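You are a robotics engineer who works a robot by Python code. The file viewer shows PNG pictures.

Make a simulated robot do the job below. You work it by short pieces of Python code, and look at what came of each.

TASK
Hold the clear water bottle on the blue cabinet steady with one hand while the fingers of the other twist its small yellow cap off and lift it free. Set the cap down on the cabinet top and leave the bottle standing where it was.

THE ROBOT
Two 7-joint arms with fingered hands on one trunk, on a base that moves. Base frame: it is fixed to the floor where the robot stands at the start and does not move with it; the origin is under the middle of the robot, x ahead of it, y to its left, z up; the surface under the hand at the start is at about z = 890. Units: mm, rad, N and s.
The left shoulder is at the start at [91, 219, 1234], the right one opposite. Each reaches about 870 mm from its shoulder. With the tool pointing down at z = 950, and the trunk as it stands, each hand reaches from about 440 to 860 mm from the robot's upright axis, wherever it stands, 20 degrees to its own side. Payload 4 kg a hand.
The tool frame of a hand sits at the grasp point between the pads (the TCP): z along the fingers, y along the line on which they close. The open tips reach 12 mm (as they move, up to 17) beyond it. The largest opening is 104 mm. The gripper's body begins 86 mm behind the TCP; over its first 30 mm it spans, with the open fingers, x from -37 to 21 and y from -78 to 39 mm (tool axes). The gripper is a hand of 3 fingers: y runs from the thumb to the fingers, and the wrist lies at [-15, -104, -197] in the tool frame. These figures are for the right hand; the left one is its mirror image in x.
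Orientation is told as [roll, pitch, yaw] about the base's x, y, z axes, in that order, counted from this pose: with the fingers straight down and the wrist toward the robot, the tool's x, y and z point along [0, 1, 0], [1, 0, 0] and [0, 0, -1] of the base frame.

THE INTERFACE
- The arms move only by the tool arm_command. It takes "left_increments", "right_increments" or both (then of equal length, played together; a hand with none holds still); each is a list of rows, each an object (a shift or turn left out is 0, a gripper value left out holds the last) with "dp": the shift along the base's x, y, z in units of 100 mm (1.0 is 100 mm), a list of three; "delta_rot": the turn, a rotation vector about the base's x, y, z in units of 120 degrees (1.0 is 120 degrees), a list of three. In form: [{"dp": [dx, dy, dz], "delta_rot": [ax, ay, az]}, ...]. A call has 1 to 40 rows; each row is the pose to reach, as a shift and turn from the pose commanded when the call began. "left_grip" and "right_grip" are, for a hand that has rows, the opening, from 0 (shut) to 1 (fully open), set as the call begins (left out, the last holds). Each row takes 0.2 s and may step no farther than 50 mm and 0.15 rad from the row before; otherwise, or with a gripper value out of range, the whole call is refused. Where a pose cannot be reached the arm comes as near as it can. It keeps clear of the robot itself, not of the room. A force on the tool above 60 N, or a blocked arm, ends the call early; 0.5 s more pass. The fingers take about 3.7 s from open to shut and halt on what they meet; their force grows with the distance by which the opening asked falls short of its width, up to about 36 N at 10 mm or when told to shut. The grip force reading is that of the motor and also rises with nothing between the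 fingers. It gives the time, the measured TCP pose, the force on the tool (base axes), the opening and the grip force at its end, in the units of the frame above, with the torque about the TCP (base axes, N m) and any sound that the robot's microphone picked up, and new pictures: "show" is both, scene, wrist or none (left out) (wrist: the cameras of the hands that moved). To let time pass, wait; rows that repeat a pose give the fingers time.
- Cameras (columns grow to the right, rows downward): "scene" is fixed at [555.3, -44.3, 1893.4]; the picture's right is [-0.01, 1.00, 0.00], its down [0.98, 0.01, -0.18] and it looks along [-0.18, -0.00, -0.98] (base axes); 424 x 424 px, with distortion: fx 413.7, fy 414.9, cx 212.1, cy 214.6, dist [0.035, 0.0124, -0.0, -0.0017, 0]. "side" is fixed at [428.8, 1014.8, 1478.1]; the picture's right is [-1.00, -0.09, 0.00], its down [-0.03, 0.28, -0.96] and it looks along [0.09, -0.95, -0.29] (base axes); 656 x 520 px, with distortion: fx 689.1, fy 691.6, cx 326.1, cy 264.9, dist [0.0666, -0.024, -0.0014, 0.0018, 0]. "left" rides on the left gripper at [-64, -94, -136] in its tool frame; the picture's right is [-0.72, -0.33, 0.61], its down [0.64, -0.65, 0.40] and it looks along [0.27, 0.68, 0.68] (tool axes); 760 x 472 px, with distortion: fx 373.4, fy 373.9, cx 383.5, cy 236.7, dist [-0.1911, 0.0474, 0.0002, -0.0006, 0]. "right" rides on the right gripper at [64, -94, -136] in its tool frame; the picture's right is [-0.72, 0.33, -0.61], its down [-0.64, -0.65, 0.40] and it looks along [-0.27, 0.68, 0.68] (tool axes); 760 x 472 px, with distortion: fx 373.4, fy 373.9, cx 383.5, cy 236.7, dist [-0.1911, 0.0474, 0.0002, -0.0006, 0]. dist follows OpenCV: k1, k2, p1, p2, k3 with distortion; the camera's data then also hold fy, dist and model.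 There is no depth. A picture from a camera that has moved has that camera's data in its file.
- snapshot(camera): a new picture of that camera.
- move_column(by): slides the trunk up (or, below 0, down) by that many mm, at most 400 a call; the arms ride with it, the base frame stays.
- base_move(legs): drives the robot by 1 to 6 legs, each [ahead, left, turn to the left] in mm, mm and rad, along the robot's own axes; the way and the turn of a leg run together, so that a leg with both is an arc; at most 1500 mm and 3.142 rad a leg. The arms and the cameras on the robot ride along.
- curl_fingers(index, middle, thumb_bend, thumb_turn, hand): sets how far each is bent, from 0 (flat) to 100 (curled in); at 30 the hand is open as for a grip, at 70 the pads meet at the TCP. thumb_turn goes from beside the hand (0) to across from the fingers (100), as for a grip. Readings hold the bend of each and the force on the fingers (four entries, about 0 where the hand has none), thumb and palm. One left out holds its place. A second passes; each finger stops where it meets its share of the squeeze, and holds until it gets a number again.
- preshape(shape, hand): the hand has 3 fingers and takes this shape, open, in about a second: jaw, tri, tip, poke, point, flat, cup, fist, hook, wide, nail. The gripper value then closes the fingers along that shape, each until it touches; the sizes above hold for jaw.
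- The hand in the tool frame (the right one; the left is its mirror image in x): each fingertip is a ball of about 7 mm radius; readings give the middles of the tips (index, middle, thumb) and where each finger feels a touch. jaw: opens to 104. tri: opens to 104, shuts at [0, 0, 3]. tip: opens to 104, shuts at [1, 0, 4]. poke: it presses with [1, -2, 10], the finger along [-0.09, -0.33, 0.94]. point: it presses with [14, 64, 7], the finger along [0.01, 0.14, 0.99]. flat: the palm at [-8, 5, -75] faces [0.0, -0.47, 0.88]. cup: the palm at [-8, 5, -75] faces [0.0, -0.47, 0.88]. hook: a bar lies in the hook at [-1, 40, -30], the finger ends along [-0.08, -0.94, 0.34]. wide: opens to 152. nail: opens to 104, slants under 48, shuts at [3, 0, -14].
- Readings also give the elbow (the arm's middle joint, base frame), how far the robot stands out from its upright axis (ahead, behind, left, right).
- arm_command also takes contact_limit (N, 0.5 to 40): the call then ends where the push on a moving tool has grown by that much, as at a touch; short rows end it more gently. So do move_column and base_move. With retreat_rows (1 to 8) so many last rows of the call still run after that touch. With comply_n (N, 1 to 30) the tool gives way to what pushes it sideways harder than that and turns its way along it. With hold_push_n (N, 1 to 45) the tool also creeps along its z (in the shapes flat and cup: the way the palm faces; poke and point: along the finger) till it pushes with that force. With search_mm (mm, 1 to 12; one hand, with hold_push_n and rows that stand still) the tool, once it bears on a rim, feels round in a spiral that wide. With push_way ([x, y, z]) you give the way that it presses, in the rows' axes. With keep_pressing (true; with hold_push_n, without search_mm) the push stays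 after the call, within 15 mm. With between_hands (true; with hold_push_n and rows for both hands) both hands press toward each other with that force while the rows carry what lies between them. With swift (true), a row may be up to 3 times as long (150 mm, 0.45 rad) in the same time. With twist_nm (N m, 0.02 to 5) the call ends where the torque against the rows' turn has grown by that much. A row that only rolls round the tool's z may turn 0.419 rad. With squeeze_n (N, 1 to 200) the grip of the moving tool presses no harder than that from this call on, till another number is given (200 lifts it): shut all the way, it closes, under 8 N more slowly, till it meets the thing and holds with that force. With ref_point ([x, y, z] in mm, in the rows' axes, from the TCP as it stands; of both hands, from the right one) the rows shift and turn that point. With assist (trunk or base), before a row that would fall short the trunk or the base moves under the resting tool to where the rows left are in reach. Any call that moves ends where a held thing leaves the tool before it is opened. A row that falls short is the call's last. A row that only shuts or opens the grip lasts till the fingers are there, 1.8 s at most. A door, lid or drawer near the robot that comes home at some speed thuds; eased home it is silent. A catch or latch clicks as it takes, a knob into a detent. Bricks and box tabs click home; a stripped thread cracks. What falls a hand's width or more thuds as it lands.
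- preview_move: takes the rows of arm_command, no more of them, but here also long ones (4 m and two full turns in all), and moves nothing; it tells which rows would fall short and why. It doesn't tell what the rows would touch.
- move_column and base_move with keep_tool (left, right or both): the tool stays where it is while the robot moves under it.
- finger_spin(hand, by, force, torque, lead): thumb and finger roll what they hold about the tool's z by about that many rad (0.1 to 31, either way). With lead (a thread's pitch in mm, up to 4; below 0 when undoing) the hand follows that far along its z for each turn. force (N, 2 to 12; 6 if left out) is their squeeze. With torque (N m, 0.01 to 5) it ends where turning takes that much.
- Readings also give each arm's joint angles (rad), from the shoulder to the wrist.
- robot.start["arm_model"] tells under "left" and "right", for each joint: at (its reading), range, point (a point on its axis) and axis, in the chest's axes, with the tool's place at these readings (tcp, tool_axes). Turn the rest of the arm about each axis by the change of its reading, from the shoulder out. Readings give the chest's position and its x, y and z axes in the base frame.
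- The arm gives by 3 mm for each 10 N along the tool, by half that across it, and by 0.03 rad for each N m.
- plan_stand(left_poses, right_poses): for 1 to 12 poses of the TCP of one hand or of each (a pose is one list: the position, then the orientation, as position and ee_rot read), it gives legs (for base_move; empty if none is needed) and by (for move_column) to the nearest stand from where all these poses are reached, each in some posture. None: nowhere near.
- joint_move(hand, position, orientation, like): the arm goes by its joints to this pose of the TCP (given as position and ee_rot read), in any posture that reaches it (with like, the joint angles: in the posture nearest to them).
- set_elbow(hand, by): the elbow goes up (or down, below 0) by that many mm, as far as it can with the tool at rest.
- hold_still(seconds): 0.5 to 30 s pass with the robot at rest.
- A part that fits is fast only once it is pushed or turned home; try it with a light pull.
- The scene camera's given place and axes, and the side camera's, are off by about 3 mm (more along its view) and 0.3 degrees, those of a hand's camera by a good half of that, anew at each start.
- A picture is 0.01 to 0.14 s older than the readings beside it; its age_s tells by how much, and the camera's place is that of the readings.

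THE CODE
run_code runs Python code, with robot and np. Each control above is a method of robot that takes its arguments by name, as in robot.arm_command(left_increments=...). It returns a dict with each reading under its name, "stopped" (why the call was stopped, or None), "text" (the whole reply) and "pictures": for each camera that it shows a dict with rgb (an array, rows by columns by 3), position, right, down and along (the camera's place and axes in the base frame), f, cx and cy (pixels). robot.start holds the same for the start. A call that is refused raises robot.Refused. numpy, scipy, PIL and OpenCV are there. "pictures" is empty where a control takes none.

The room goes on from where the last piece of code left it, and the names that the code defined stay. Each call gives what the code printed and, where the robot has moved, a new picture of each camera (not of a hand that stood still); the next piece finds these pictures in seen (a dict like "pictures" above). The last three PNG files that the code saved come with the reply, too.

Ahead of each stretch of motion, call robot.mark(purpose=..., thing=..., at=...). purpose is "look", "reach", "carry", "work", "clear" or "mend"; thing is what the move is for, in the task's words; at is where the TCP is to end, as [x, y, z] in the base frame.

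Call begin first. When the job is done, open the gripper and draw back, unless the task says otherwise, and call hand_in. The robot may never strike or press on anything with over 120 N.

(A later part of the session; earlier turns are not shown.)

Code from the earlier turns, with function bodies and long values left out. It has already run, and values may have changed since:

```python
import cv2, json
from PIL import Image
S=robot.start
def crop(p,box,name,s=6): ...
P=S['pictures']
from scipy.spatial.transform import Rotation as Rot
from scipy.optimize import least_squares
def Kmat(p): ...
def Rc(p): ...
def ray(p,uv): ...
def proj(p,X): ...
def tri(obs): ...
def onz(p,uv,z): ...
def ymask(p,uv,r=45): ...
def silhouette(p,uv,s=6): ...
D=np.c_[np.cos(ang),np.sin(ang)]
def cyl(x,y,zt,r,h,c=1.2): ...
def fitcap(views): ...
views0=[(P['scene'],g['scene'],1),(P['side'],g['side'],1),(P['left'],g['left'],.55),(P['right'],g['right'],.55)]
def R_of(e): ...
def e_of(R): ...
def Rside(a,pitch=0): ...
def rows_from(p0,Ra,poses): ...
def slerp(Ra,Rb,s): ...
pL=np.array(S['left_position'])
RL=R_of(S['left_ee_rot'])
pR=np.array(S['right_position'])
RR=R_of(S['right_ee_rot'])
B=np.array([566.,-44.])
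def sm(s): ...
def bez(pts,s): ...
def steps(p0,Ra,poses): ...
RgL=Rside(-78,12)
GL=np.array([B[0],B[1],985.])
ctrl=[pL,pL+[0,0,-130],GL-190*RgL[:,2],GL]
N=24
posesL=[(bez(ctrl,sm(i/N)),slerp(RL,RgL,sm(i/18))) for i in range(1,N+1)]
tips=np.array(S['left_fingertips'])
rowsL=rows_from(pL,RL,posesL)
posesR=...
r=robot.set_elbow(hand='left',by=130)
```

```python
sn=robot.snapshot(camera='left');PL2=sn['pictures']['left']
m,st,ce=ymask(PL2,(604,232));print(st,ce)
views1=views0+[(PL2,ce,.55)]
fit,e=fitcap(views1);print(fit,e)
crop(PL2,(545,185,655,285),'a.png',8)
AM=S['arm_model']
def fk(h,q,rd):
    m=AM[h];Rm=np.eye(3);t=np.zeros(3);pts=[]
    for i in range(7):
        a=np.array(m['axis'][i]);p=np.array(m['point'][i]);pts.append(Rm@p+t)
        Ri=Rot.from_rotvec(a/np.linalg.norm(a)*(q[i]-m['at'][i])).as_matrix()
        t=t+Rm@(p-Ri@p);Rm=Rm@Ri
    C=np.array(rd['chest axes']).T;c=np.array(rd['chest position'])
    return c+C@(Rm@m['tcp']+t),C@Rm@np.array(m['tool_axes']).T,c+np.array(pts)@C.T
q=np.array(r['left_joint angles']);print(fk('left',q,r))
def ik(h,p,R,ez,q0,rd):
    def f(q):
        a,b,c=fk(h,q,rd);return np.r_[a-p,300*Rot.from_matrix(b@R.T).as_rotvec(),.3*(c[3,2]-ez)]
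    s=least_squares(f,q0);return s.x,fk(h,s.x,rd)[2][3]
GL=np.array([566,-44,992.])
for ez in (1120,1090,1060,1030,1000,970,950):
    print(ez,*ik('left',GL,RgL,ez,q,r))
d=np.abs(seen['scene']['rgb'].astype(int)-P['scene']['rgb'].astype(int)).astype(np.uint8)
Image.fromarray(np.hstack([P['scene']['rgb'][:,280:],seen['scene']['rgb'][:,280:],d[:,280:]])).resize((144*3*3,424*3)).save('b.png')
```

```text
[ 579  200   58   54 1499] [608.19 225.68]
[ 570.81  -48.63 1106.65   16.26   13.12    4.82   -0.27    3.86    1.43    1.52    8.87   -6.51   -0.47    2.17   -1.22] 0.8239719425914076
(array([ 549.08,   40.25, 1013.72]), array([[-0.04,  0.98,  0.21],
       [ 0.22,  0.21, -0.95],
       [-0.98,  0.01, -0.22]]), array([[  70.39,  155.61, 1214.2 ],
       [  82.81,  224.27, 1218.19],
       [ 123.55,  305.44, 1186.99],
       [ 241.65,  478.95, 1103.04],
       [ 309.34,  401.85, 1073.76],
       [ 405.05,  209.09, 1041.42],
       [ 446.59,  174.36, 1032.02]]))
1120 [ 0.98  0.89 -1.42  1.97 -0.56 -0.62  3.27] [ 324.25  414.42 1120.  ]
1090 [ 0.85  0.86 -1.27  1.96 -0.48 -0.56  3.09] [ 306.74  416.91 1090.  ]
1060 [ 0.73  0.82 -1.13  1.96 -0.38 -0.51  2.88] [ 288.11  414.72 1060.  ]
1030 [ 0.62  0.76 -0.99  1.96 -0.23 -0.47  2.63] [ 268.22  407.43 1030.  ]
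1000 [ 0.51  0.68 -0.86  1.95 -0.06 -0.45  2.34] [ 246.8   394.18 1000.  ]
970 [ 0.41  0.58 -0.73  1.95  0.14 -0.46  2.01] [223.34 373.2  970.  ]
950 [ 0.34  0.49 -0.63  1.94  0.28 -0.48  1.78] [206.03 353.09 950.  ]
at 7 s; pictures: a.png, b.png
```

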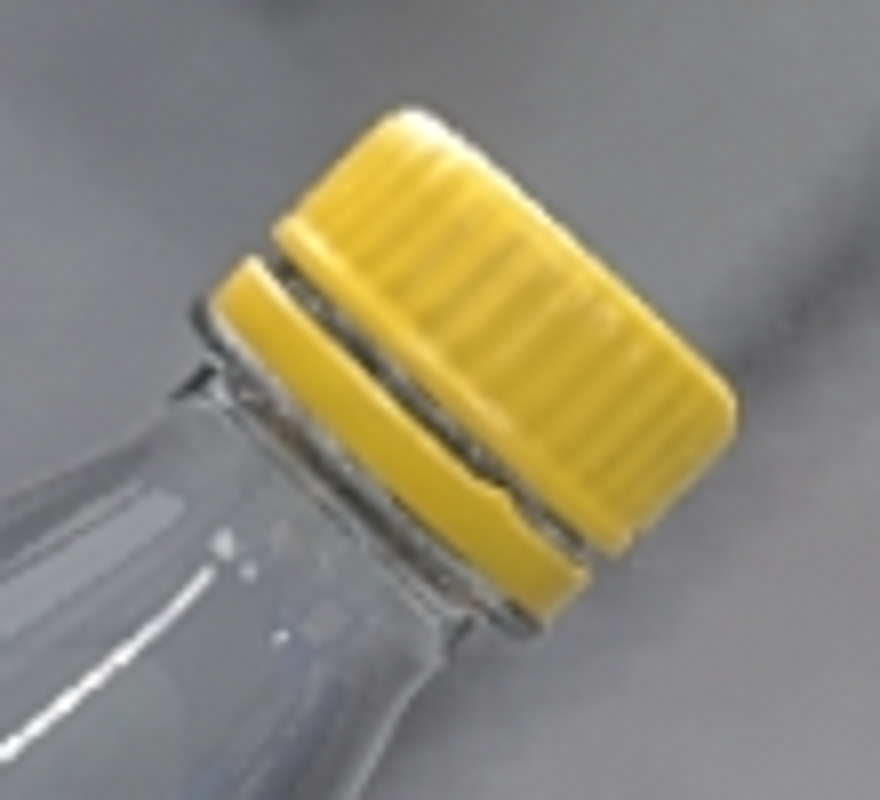

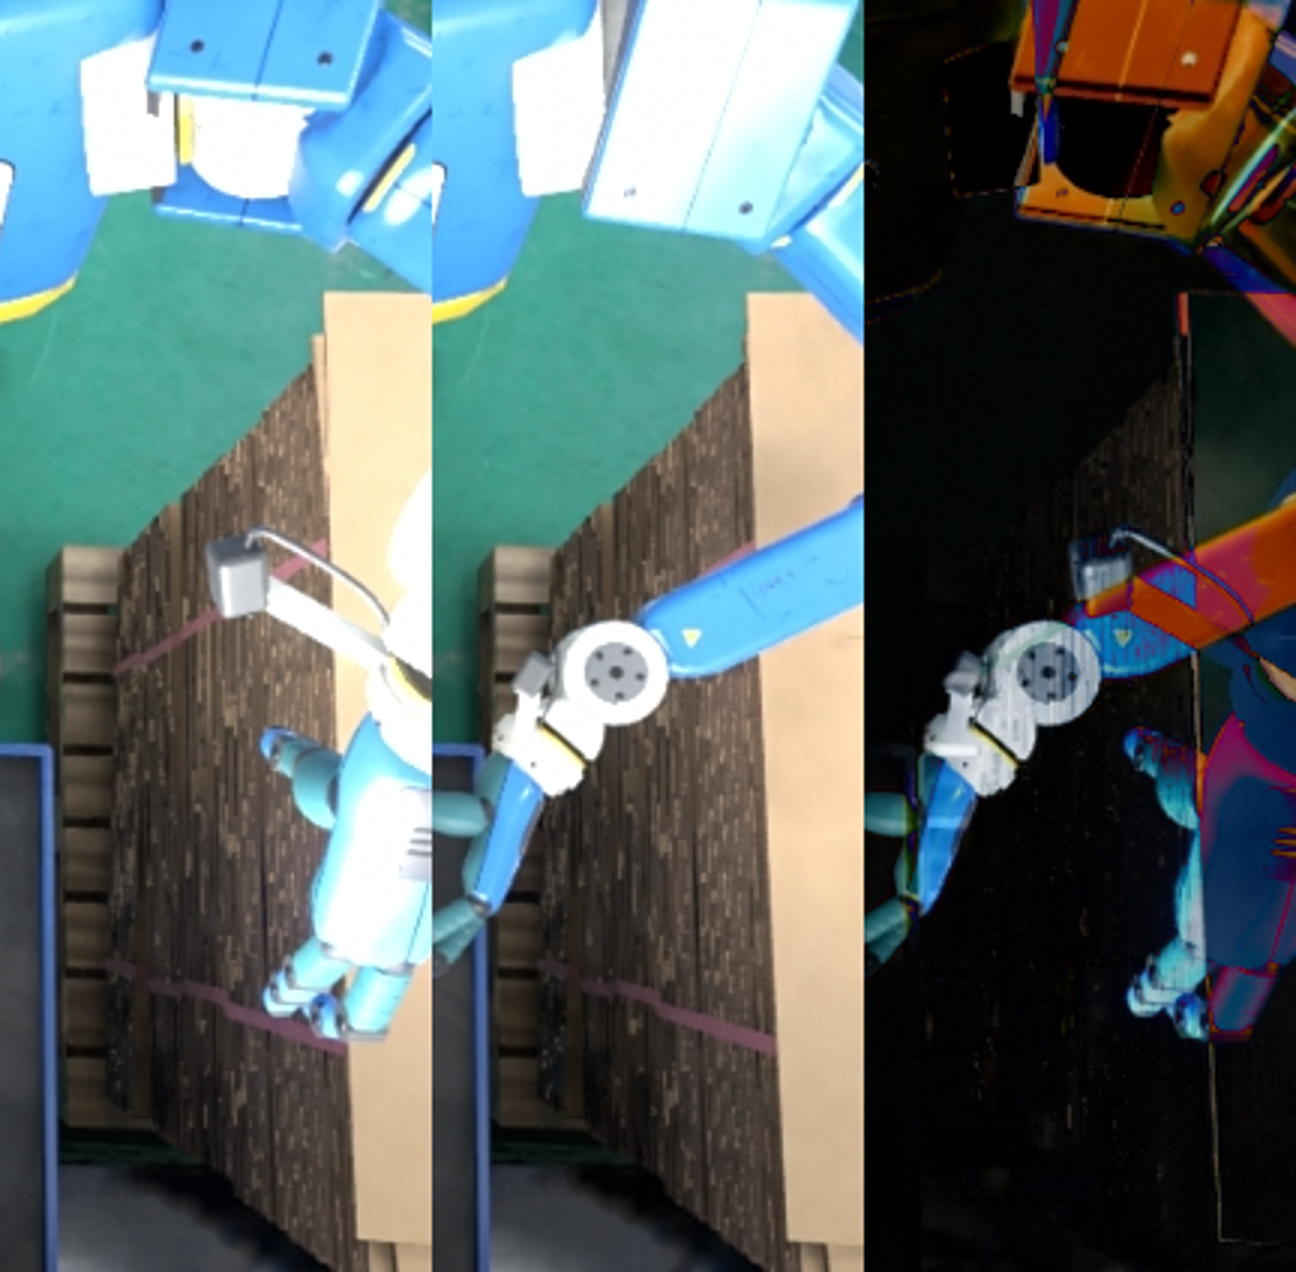

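```python
def silhouette(p,uv,s=6,pad=14):
    m,st,ce=ymask(p,uv)
    x0,y0=max(st[0]-pad,0),max(st[1]-pad,0);x1,y1=st[0]+st[2]+pad,st[1]+st[3]+pad
    im=np.array(p['rgb']).astype(np.float32)[y0:y1,x0:x1]
    y=(im[...,0]+im[...,1])/2-im[...,2]
    th=np.median(y[m[y0:y1,x0:x1]])*0.47
    Y=cv2.resize(y,None,fx=s,fy=s,interpolation=cv2.INTER_CUBIC)
    n,l,st2,_=cv2.connectedComponentsWithStats((Y>th).astype(np.uint8)); big=st2[1:,4].max()
    keep=[i for i in range(1,n) if st2[i,4]>.08*big]
    v,u=np.nonzero(np.isin(l,keep)); return np.c_[(u+.5)/s-.5+x0,(v+.5)/s-.5+y0]
print(fitcap(views1));print(fitcap(views1[2:]));print(fitcap([views1[2],views1[4]]))
fit,e=fitcap(views1[2:])
im=cv2.resize(PL2['rgb'].copy(),None,fx=2,fy=2,interpolation=cv2.INTER_CUBIC)
for z in (892,960,1000,1030):
    for u in proj(PL2,np.c_[fit[0]+32*D[:,0],fit[1]+32*D[:,1],np.full(72,z)]): cv2.circle(im,(int(u[0]*2+1),int(u[1]*2+1)),1,(255,0,0),-1)
Image.fromarray(im[350:,650:1350]).resize((1400,1188)).save('a.png')
```

```text
(array([ 567.72,  -45.08, 1107.52,   15.64,   18.19,    2.9 ,    1.39,    2.27,   -0.31,    1.77,    3.26,   -1.22,   -0.64,    0.11,   -0.08]), np.float64(0.4815774150460077))
(array([ 566.34,  -44.84, 1108.56,   15.44,   18.22,    0.5 ,    2.8 ,    0.06,   -0.66,   -2.51,    0.03]), np.float64(0.47366733855497256))
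(array([ 566.05,  -45.22, 1108.26,   15.37,   18.34,   -0.1 ,    2.68,   -2.66,   -1.01]), np.float64(0.5337412882598694))
at 7 s; pictures: a.png
```

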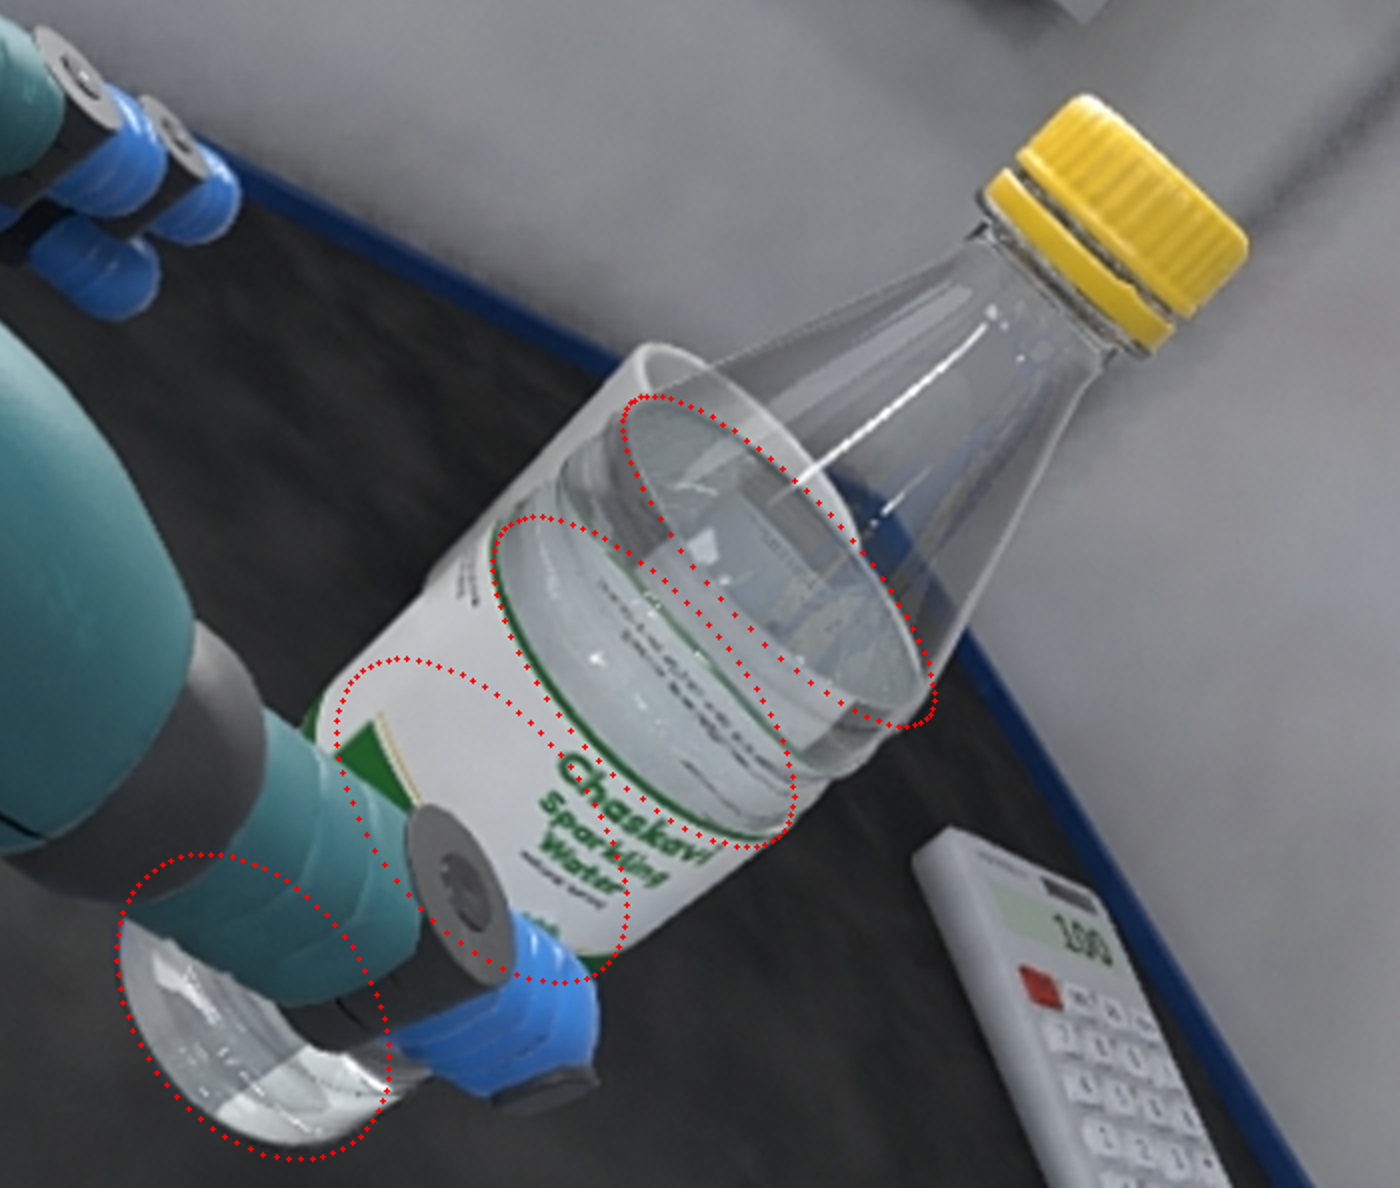

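```python
B=np.array([566.,-45.])
RgL=Rside(-78,14);GL=np.array([B[0],B[1],997.])
def pose(rd,h): return np.array(rd[h+'_position']),R_of(rd[h+'_ee_rot'])
def brief(rd,hs=('left','right')):
    for l in rd['text'].split('\n'):
        if any(l.startswith(o+'_') for o in ('left','right') if o not in hs): continue
        if l.startswith(('chest axes','trunk','robot x')): continue
        print(l)
robot.mark(purpose="reach",thing="clear water bottle",at=[float(v) for v in GL])
p0,Ra=pose(r,'left')
ps=[(p0+(GL-p0)*s,slerp(Ra,RgL,min(1,2*s))) for s in (.1,.3,.5)]
r=robot.arm_command(left_increments=rows_from(p0,Ra,ps))
print(r['left_position'],r['left_elbow'],r['stopped'])
if r['stopped'] is None and r['left_elbow'][2]>1040:
    p0,Ra=pose(r,'left')
    ps=[(p0+(GL-p0)*s,slerp(Ra,RgL,s)) for s in (.3,.65,.9,1)]
    r=robot.arm_command(left_increments=rows_from(p0,Ra,ps))
brief(r,['left'])
```

```text
[558.6, -3.7, 1007.0] [265.0, 449.2, 1080.5] None
t: 9.6
left_position: [565.2, -42.7, 997.1]
left_ee_rot: [-1.324, -0.002, 0.203]
left_ft_force: [0.0, 0.0, 0.0]
left_moment: [0.01, 0.0, 0.04]
left_width: 103.6
left_finger_force: 0.1
left_shape: jaw
left_bend: [30.0, 30.0, 30.0, 97.0]
left_finger forces: [0.0, 0.0, 0.0, 0.0, 0.0, 0.0]
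left_fingertips: [[-6.6, 57.9, 2.9], [11.3, 58.5, 3.7], [-0.3, -59.0, 2.4]]
left_joint angles: [0.661, 0.792, -1.016, 1.991, -0.166, -0.511, 2.597]
left_elbow: [274.6, 414.5, 1043.3]
left joints allow a turn about the tool's z of: [6.283, -2.967]
stands out: [637.0, 305.0, 483.0, 564.0]
chest position: [3.0, -0.5, 1212.9]
stops so far: 1
at 10 s; pictures: scene, left, side
```

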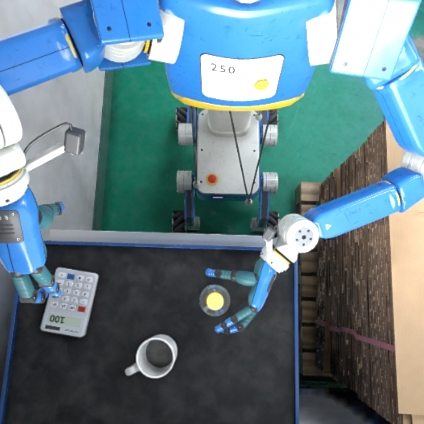

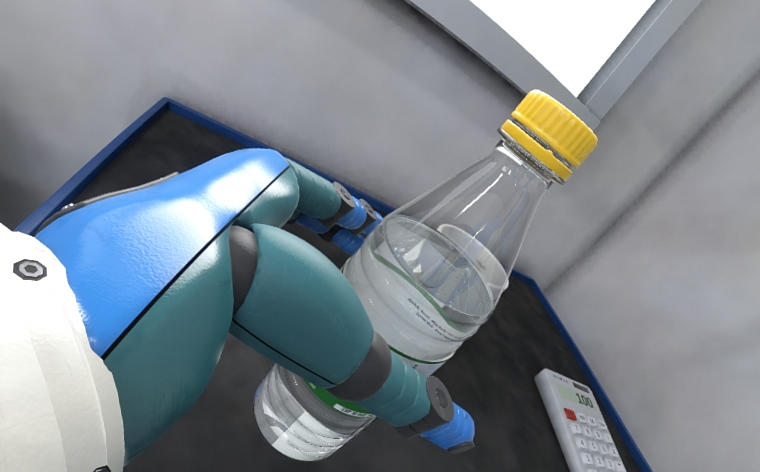

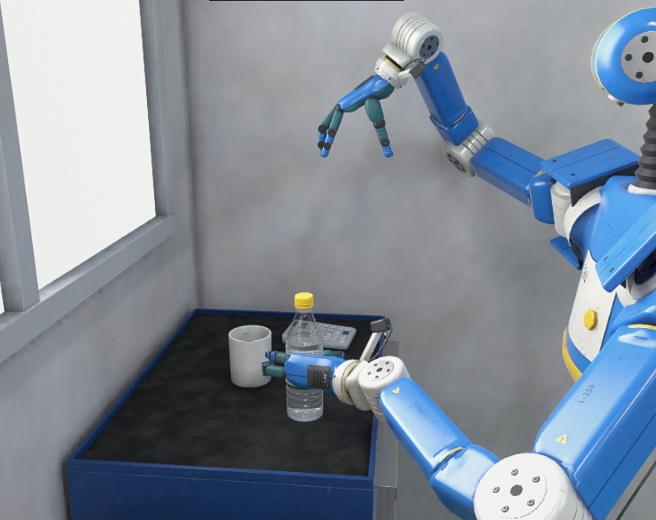

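```python
PL3=seen['left']
print(fitcap([views1[2],views1[4],(PL3,(555,125),.55)]))
r=robot.arm_command(left_increments=[{'dp':[0,0,0]}],left_grip=0.0,squeeze_n=20)
brief(r,['left'])
```

```text
(array([ 565.42,  -44.48, 1109.25,   15.3 ,   18.26,   -0.16,    2.33,   -4.07,    0.24,   -2.68,    2.48]), np.float64(0.6074154415771037))
t: 12.0
left_position: [565.2, -45.5, 996.3]
left_ee_rot: [-1.324, -0.002, 0.203]
left_ft_force: [0.5, -0.4, 0.5]
left_mean force: [0.17, -0.11, 0.0]
left_moment: [0.03, -0.05, -0.01]
left_width: 53.5
left_finger_force: 20.5
left_shape: jaw
left_bend: [49.0, 48.0, 50.0, 100.0]
left_finger forces: [11.5, 6.8, 0.0, 0.1, 18.5, 0.1]
left_fingertips: [[-5.7, 33.9, 4.4], [10.6, 35.9, 3.9], [-0.2, -33.7, 3.2]]
left_touch: [[-5.1, 30.5, 0.7], [11.0, 31.5, 3.7], [0.1, -28.8, 1.7]]
left_joint angles: [0.661, 0.792, -1.018, 1.991, -0.166, -0.513, 2.597]
left_elbow: [275.4, 410.1, 1043.2]
left joints allow a turn about the tool's z of: [6.283, -2.967]
stands out: [626.0, 305.0, 483.0, 564.0]
chest position: [3.1, -0.5, 1212.9]
stops so far: 1
at 12 s; pictures: scene, left, side
```

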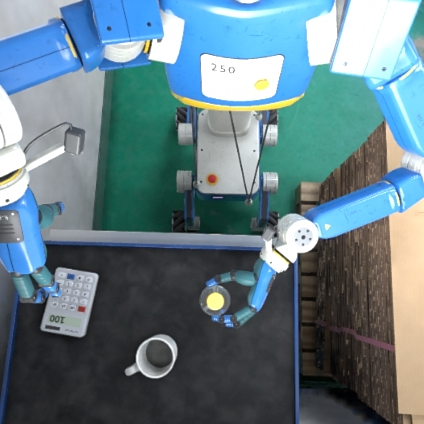

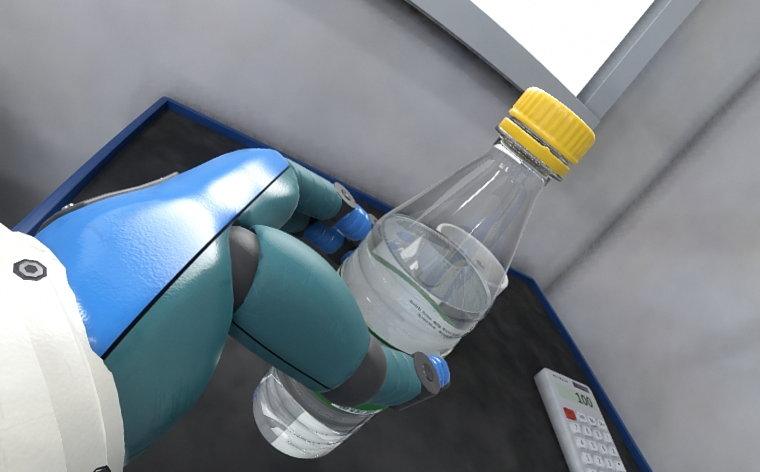

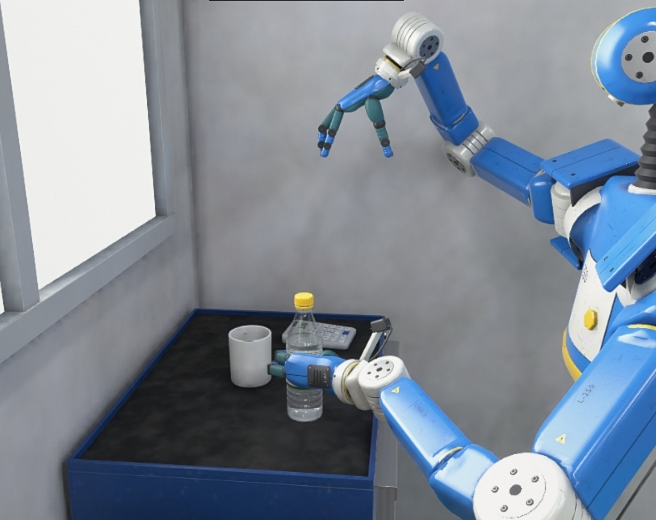

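```python
PL4=seen['left']
robot.mark(purpose="reach",thing="small yellow cap",at=[566.,-45.,1107.])
r=robot.preshape(shape='tip',hand='right')
p0,Ra=pose(r,'right');RgR=R_of([0,0,0])
H=np.array([566,-46,1142.])
N=12
ctrl=[p0,p0+[35,110,-15],H+[0,0,90],H]
ps=[(bez(ctrl,sm(i/N)),slerp(Ra,RgR,sm(i/N))) for i in range(1,N+1)]
print(steps(p0,Ra,ps))
r=robot.arm_command(right_increments=rows_from(p0,Ra,ps),right_grip=0.48)
brief(r)
```

```text
(np.float64(40.51420387298744), 0.0003716102890629934)
t: 16.5
left_position: [565.5, -43.8, 997.7]
left_ee_rot: [-1.326, -0.002, 0.203]
left_ft_force: [0.1, -0.4, 0.2]
left_moment: [0.01, 0.03, -0.01]
left_width: 53.1
left_finger_force: 20.6
left_shape: jaw
left_bend: [49.0, 48.0, 51.0, 100.0]
left_finger forces: [11.5, 6.6, 0.0, 0.0, 18.7, 0.1]
left_fingertips: [[-4.9, 34.0, 3.4], [10.6, 35.9, 3.9], [-0.2, -33.7, 3.2]]
left_touch: [[-5.2, 31.1, 1.5], [11.5, 31.3, 4.5], [0.2, -28.9, 2.0]]
left_joint angles: [0.66, 0.791, -1.016, 1.991, -0.169, -0.513, 2.597]
left_elbow: [275.7, 410.7, 1043.7]
right_position: [564.3, -43.7, 1144.1]
right_ee_rot: [0.0, 0.001, -0.002]
right_ft_force: [0.6, 0.2, -0.3]
right_moment: [0.03, -0.06, 0.02]
right_width: 48.8
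right_finger_force: 0.1
right_shape: tip
right_bend: [50.0, 93.0, 53.0, 100.0]
right_finger forces: [0.0, 0.0, 0.1, 0.1, 0.0, 0.1]
right_fingertips: [[-0.6, 31.6, 3.7], [-8.8, -4.3, -47.3], [0.5, -33.7, 3.5]]
right_joint angles: [1.485, 0.85, -1.0, 1.927, -2.033, 1.651, -1.833]
right_elbow: [374.6, -360.6, 1265.0]
right joints allow a turn about the tool's z of: [5.411, -0.873]
stands out: [626.0, 305.0, 484.0, 428.0]
chest position: [3.1, -0.3, 1213.6]
stops so far: 1
at 16 s; pictures: scene, right, side
```

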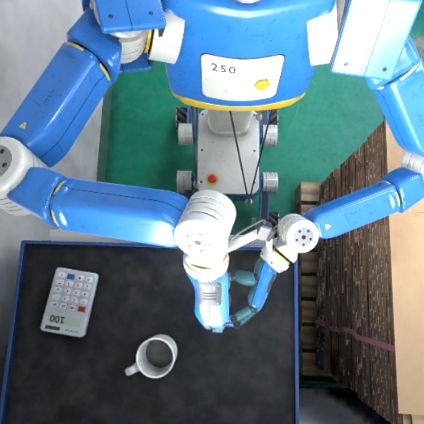

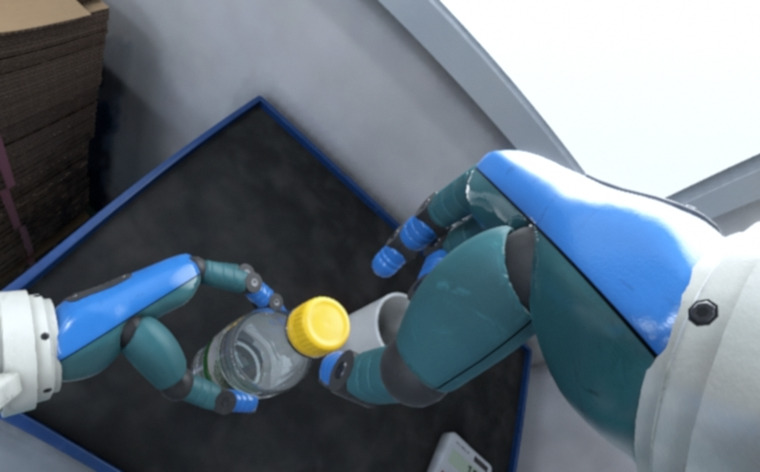

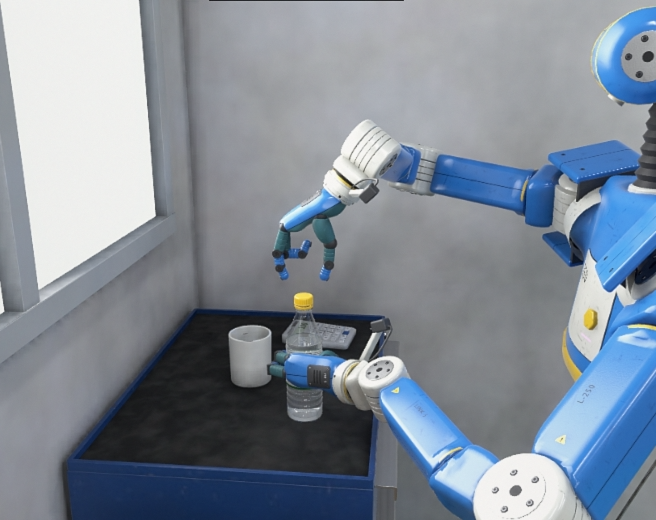

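```python
PR5=seen['right'];PSd5=seen['side']
sn=robot.snapshot(camera='left');PL5=sn['pictures']['left']
print(PR5['position'],PL5['position'])
print(fitcap([(PR5,(318,327),.55),(PL5,(555,125),.55)]))
print(fitcap([(PR5,(318,327),.55),(PL5,(555,125),.55),(PSd5,(304,300),1),views0[3]]))
p,R=pose(r,'right');T=p+np.array(r['right_fingertips'])[[0,2]]@R.T;print(T)
def overlay(pic,box,s,name,pts,rad=7,cap=None):
    im=np.array(Image.fromarray(pic['rgb']).crop(box).resize(((box[2]-box[0])*s,(box[3]-box[1])*s),Image.BICUBIC))
    def dot(u,c): cv2.circle(im,(int((u[0]+.5-box[0])*s),int((u[1]+.5-box[1])*s)),1,c,-1)
    for X in pts:
        d=X-pic['position'];d/=np.linalg.norm(d);a=np.cross(d,[0.1,0.2,1]);a/=np.linalg.norm(a);b=np.cross(d,a)
        for u in proj(pic,np.vstack([X+rad*(D[:,:1]*a+D[:,1:]*b),X])): dot(u,(255,0,0))
    if cap is not None:
        for u in proj(pic,cyl(*cap)): dot(u,(0,160,0))
    Image.fromarray(im).save(name)
cap=[565.5,-45,1109,15.3,18.3]
overlay(PL5,(450,0,700,200),4,'a.png',T,cap=cap)
overlay(PR5,(270,220,430,400),6,'b.png',T,cap=cap)
overlay(PSd5,(265,250,345,320),12,'c.png',T,cap=cap)
```

```text
[ 471.4   20.5 1279.7] [ 448.7   50.5 1094.2]
(array([ 564.81,  -39.84, 1110.21,   14.92,   17.88,   -0.6 ,   -1.71,    0.48,    5.62]), np.float64(0.653280400488566))
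(array([ 567.18,  -42.21, 1108.1 ,   15.27,   18.46,   -3.59,   -1.71,    4.13,   -0.58,    1.78,   -0.43,    1.42,    1.28]), np.float64(0.5461262891242161))
[[ 595.9   -44.36 1140.37]
 [ 530.6   -43.13 1140.63]]
at 16 s; pictures: a.png, b.png, c.png
```

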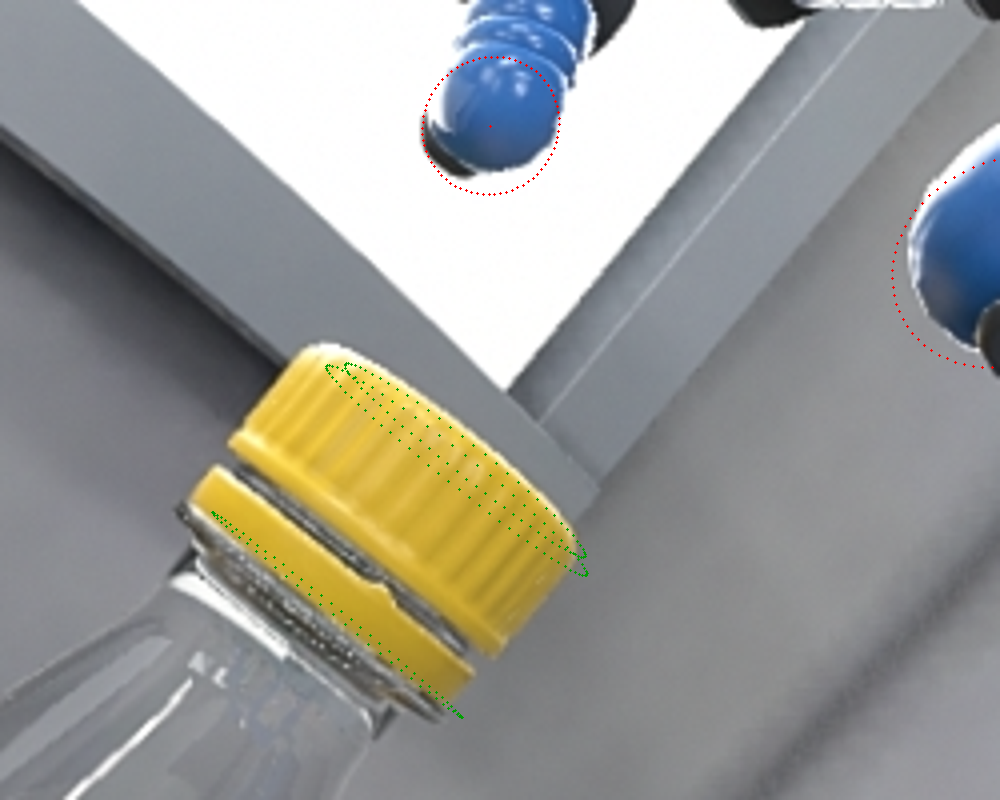

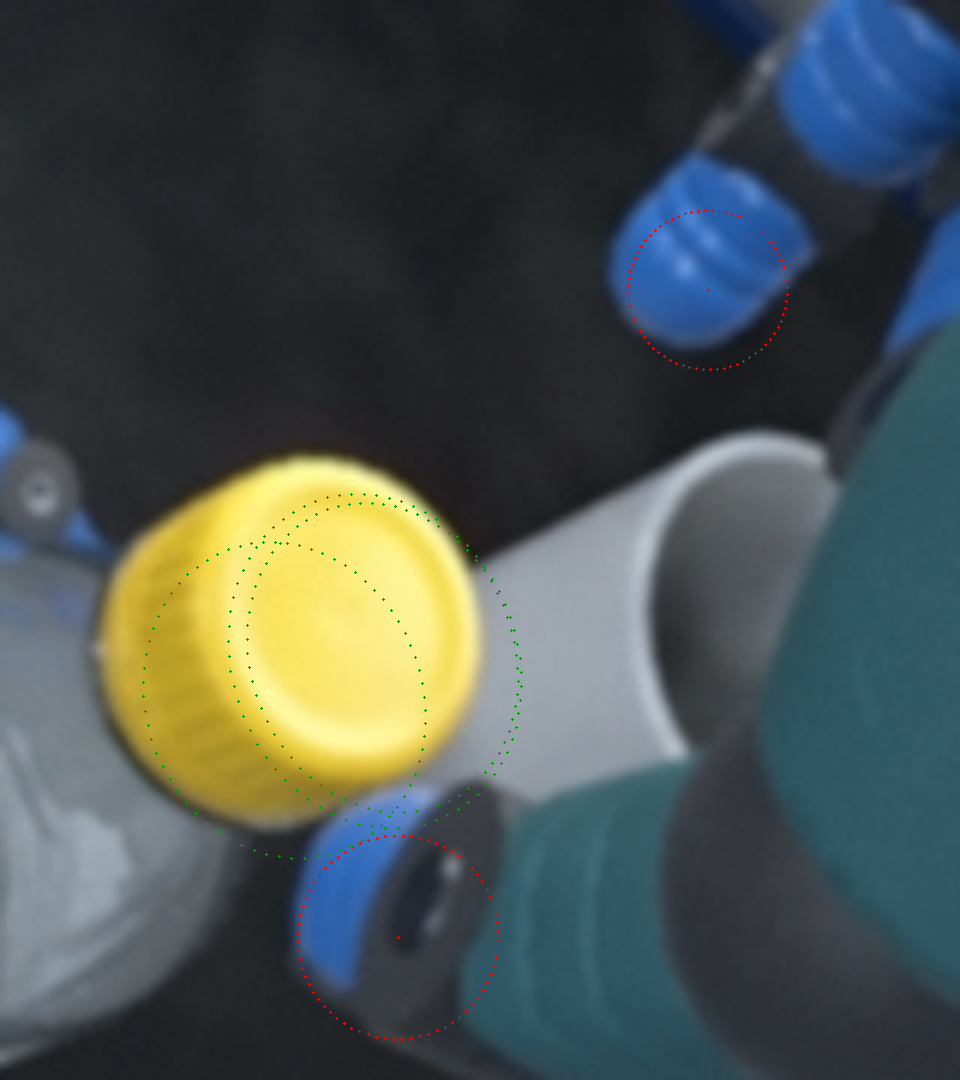

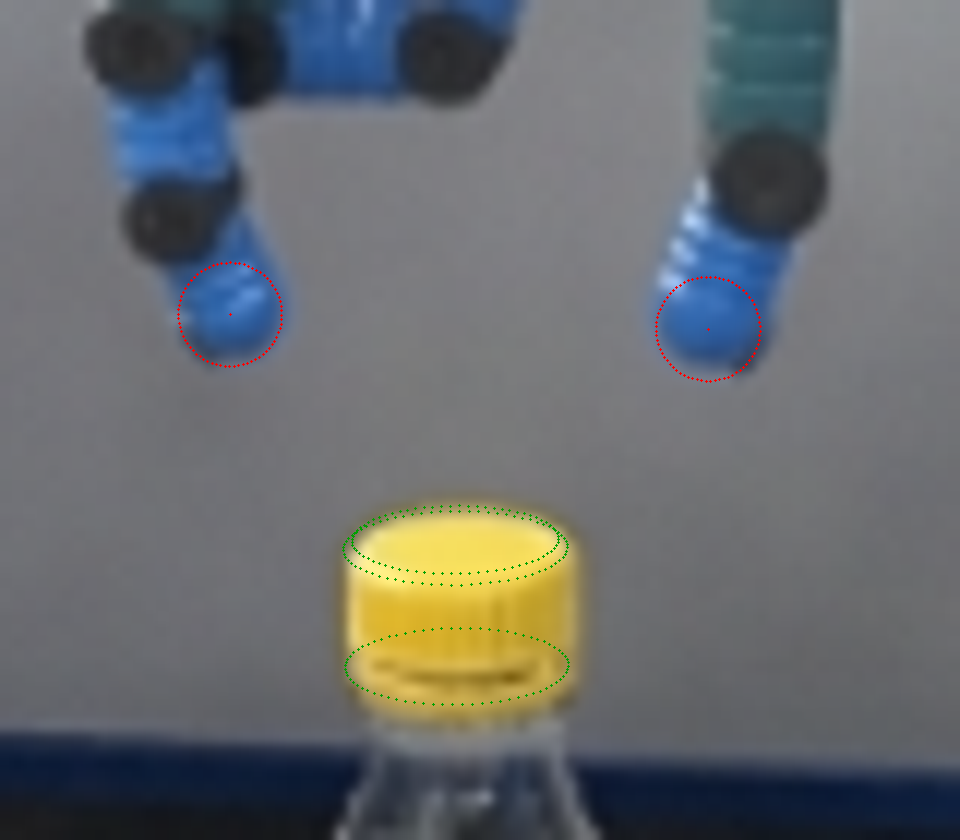

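```python
C0=np.array([565.5,-45,1100.])
rel=[(PL5,(-6,1.5),2.5),(PR5,(-4.8,-3.4),1.5),(PSd5,(.3,1.1),.5)]
s=least_squares(lambda d:np.concatenate([(proj(p,C0+d)[0]-proj(p,C0)[0]-o)/w for p,o,w in rel]),[0,0,0]);print(s.x,s.fun)
print(sn['right_position'],sn['left_position'])
```

```text
[-0.28  2.59 -1.27] [ 0.01 -0.83 -0.07  1.09 -0.64  0.34]
Traceback (most recent call last):
  File "code13", line 5, in <module>
    print(sn['right_position'],sn['left_position'])
          ~~^^^^^^^^^^^^^^^^^^
KeyError: 'right_position'
at 16 s; pictures: none, as the robot has not moved
```

```python
d=np.array([1.0,1.3,-37.8])
r=robot.arm_command(right_increments=[{'dp':list(map(float,d*s/100))} for s in (.2,.55,.85,1)],right_grip=0.40)
brief(r,['right'])
PL6=robot.snapshot(camera='left')['pictures']['left']
crop(PL6,(450,20,700,220),'a.png',4)
```

```text
t: 17.6
right_position: [566.1, -42.6, 1104.3]
right_ee_rot: [0.0, 0.001, -0.002]
right_ft_force: [0.1, -0.5, 0.6]
right_moment: [0.0, 0.0, 0.01]
right_width: 41.5
right_finger_force: 0.1
right_shape: tip
right_bend: [54.0, 93.0, 54.0, 100.0]
right_finger forces: [0.0, 0.0, 0.0, 0.0, 0.0, 0.1]
right_fingertips: [[-0.3, 27.4, 3.5], [-8.8, -4.3, -47.3], [0.5, -28.6, 3.0]]
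right_joint angles: [1.428, 0.843, -1.047, 1.953, -2.1, 1.606, -1.801]
right_elbow: [375.1, -363.9, 1251.6]
right joints allow a turn about the tool's z of: [5.411, -0.873]
stands out: [626.0, 305.0, 483.0, 430.0]
chest position: [3.1, -0.3, 1213.6]
stops so far: 1
at 18 s; pictures: scene, right, side, a.png
```

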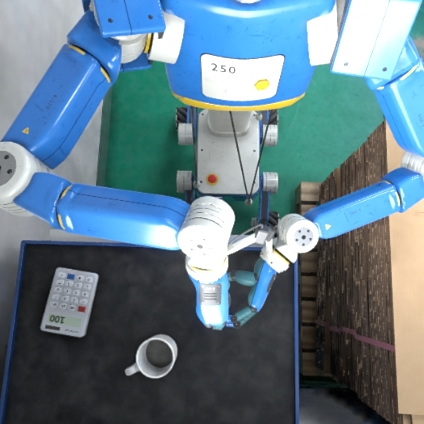

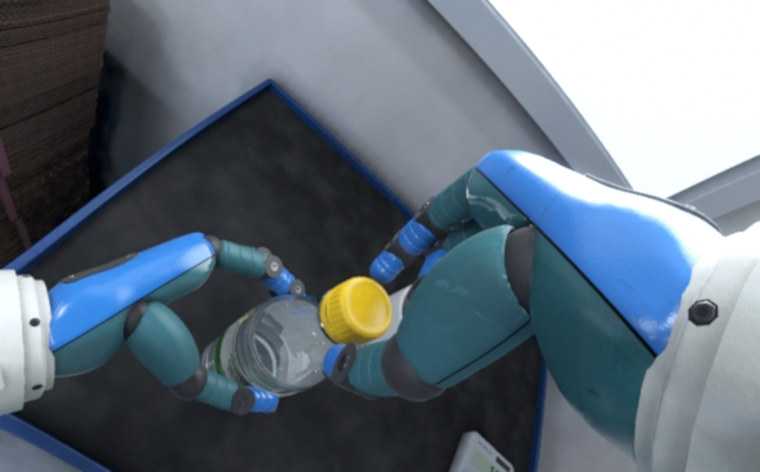

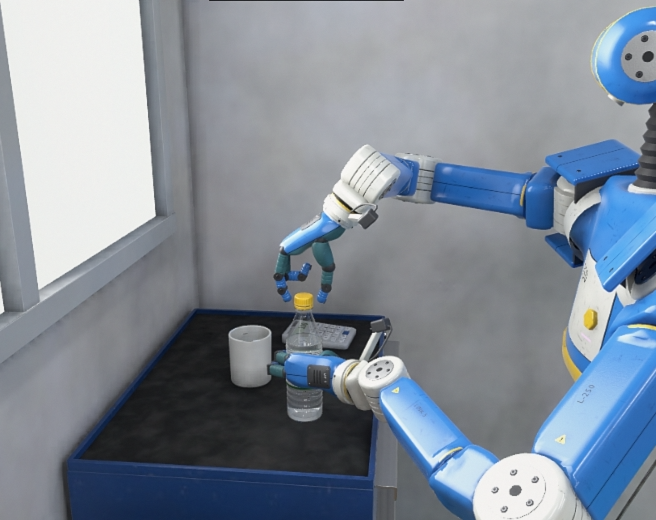

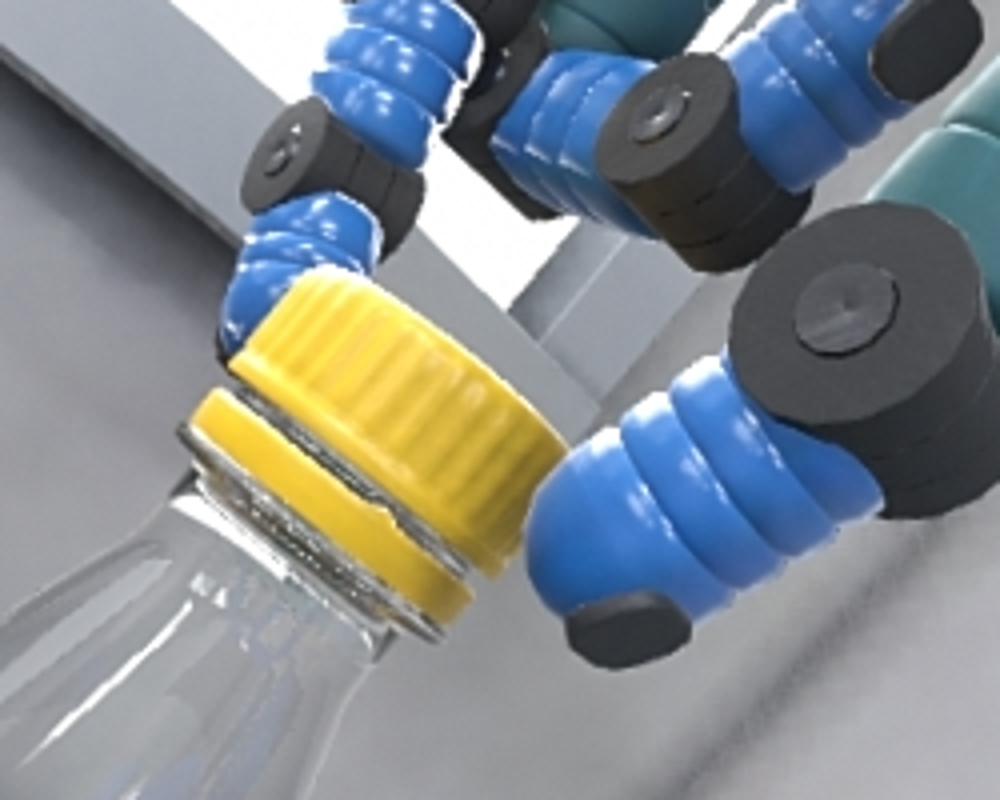

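```python
robot.mark(purpose="work",thing="small yellow cap",at=[566.,-43.,1112.])
r=robot.finger_spin(hand='right',by=-15.0,force=8,lead=-3.0)
brief(r)
PL7=robot.snapshot(camera='left')['pictures']['left']
crop(PL7,(450,20,700,220),'a.png',4)
```

```text
t: 58.0
left_position: [564.6, -43.7, 998.2]
left_ee_rot: [-1.325, -0.009, 0.202]
left_ft_force: [-2.9, -0.5, 0.7]
left_mean force: [-2.57, -1.27, 1.04]
left_moment: [0.05, -0.21, -0.02]
left_width: 50.3
left_finger_force: 19.7
left_shape: jaw
left_bend: [50.0, 49.0, 53.0, 100.0]
left_finger forces: [9.5, 6.2, 0.1, 0.0, 19.7, 0.0]
left_fingertips: [[-6.2, 32.7, 3.6], [10.7, 35.3, 3.6], [0.0, -34.8, 3.6]]
left_touch: [[-4.5, 28.6, 2.3], [12.0, 29.6, 1.8], [0.5, -29.7, 1.4]]
left_joint angles: [0.654, 0.789, -1.014, 1.995, -0.178, -0.517, 2.594]
left_elbow: [274.6, 411.0, 1042.2]
right_position: [568.5, -32.7, 1112.1]
right_ee_rot: [0.001, -0.001, -0.762]
right_ft_force: [3.7, 0.6, 1.8]
right_mean force: [2.35, 1.51, 0.55]
right_moment: [0.0, 0.01, 0.06]
right_width: 1.6
right_finger_force: 0.0
right_shape: tip
right_bend: [65.0, 93.0, 70.0, 100.0]
right_finger forces: [3.0, 0.0, 0.0, 0.0, 0.1, 0.0]
right_fingertips: [[0.9, 12.3, 4.4], [-8.8, -4.3, -47.3], [-0.1, -5.1, 2.7]]
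right_touch: [[-4.6, 10.4, 4.9], -, -]
right_joint angles: [2.018, 0.675, -1.698, 1.716, -1.642, 1.6, -1.002]
right_elbow: [370.4, -263.6, 1392.8]
stands out: [623.0, 305.0, 484.0, 329.0]
chest position: [3.0, 0.9, 1213.2]
stops so far: 1
fingers rolled: -4.346
strokes: 5
stopped: the grip shut on nothing
at 58 s; pictures: scene, right, side, a.png
```

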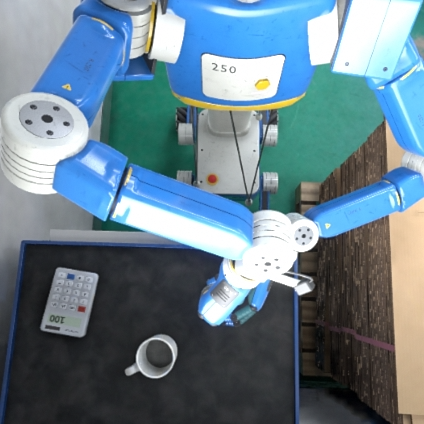

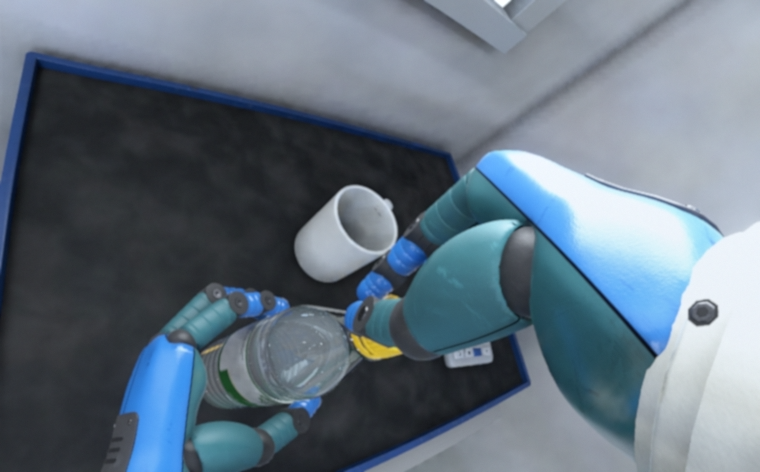

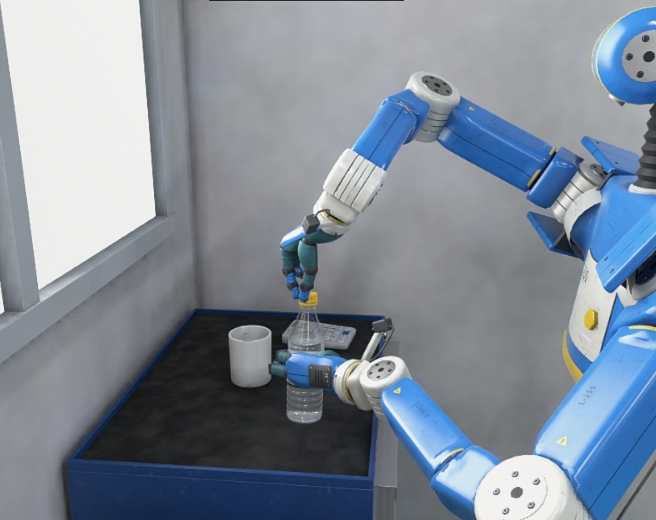

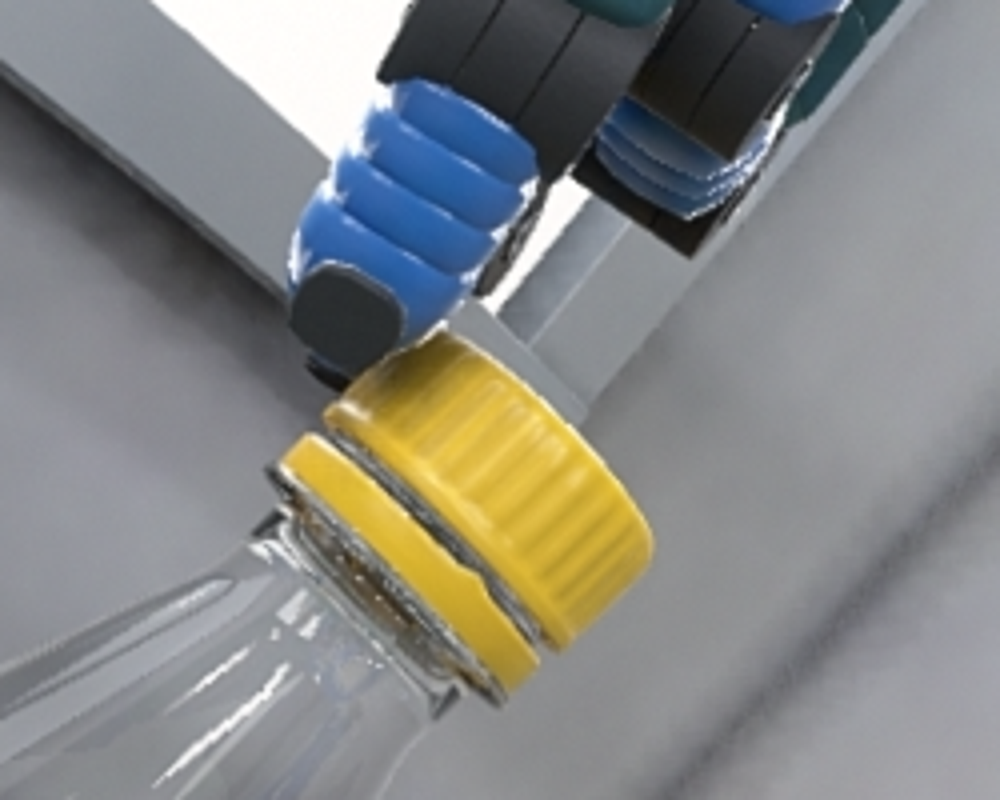

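```python
print(r['text'][-600:])
PR7=seen['right'];PSd7=seen['side']
def rectify(p,C,half=32,s=12,up=(0,0,1),hh=None):
    C=np.array(C,float);d=C-p['position'];d[2]=0;d/=np.linalg.norm(d);a=np.cross(d,[0,0,1.])
    hh=hh or half
    u=np.arange(-half,half,1/s);v=np.arange(hh,-hh,-1/s);U,V=np.meshgrid(u,v)
    X=C+U.reshape(-1,1)*a+V.reshape(-1,1)*np.array([0,0,1.])
    c=(X-p['position'])@Rc(p).T;x=c[:,0]/c[:,2];y=c[:,1]/c[:,2];k1,k2,p1,p2,k3=p['dist'];r2=x*x+y*y;f=1+k1*r2+k2*r2*r2
    xd=x*f+2*p1*x*y+p2*(r2+2*x*x);yd=y*f+p1*(r2+2*y*y)+2*p2*x*y
    return cv2.remap(p['rgb'],(xd*p['f']+p['cx']).reshape(U.shape).astype(np.float32),(yd*p['fy']+p['cy']).reshape(U.shape).astype(np.float32),cv2.INTER_CUBIC)
Image.fromarray(np.hstack([rectify(PL5,[565,-43,1100]),rectify(PL7,[558,-47,1100])])).save('a.png')
Image.fromarray(np.vstack([PL6['rgb'],PL7['rgb']])).save('b.png')
Image.fromarray(np.hstack([PSd5['rgb'][270:430,260:350],PSd7['rgb'][270:430,260:350]])).resize((180*7,160*7),Image.BICUBIC).save('c.png')
```

```text
]
right_finger forces: [3.0, 0.0, 0.0, 0.0, 0.1, 0.0]
right_fingertips: [[0.9, 12.3, 4.4], [-8.8, -4.3, -47.3], [-0.1, -5.1, 2.7]]
right_touch: [[-4.6, 10.4, 4.9], -, -]
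right_joint angles: [2.018, 0.675, -1.698, 1.716, -1.642, 1.6, -1.002]
right_elbow: [370.4, -263.6, 1392.8]
trunk travel left (down, up): [-629.0, 311.0]
robot x, y, heading: [-3.3, 0.5, -0.0]
stands out: [623.0, 305.0, 484.0, 329.0]
chest position: [3.0, 0.9, 1213.2]
chest axes: [[1.0, 0.0, -0.0022], [0.0, 1.0, -0.0008], [0.0022, 0.0008, 1.0]]
stops so far: 1
fingers rolled: -4.346
strokes: 5
stopped: the grip shut on nothing
at 58 s; pictures: a.png, b.png, c.png
```

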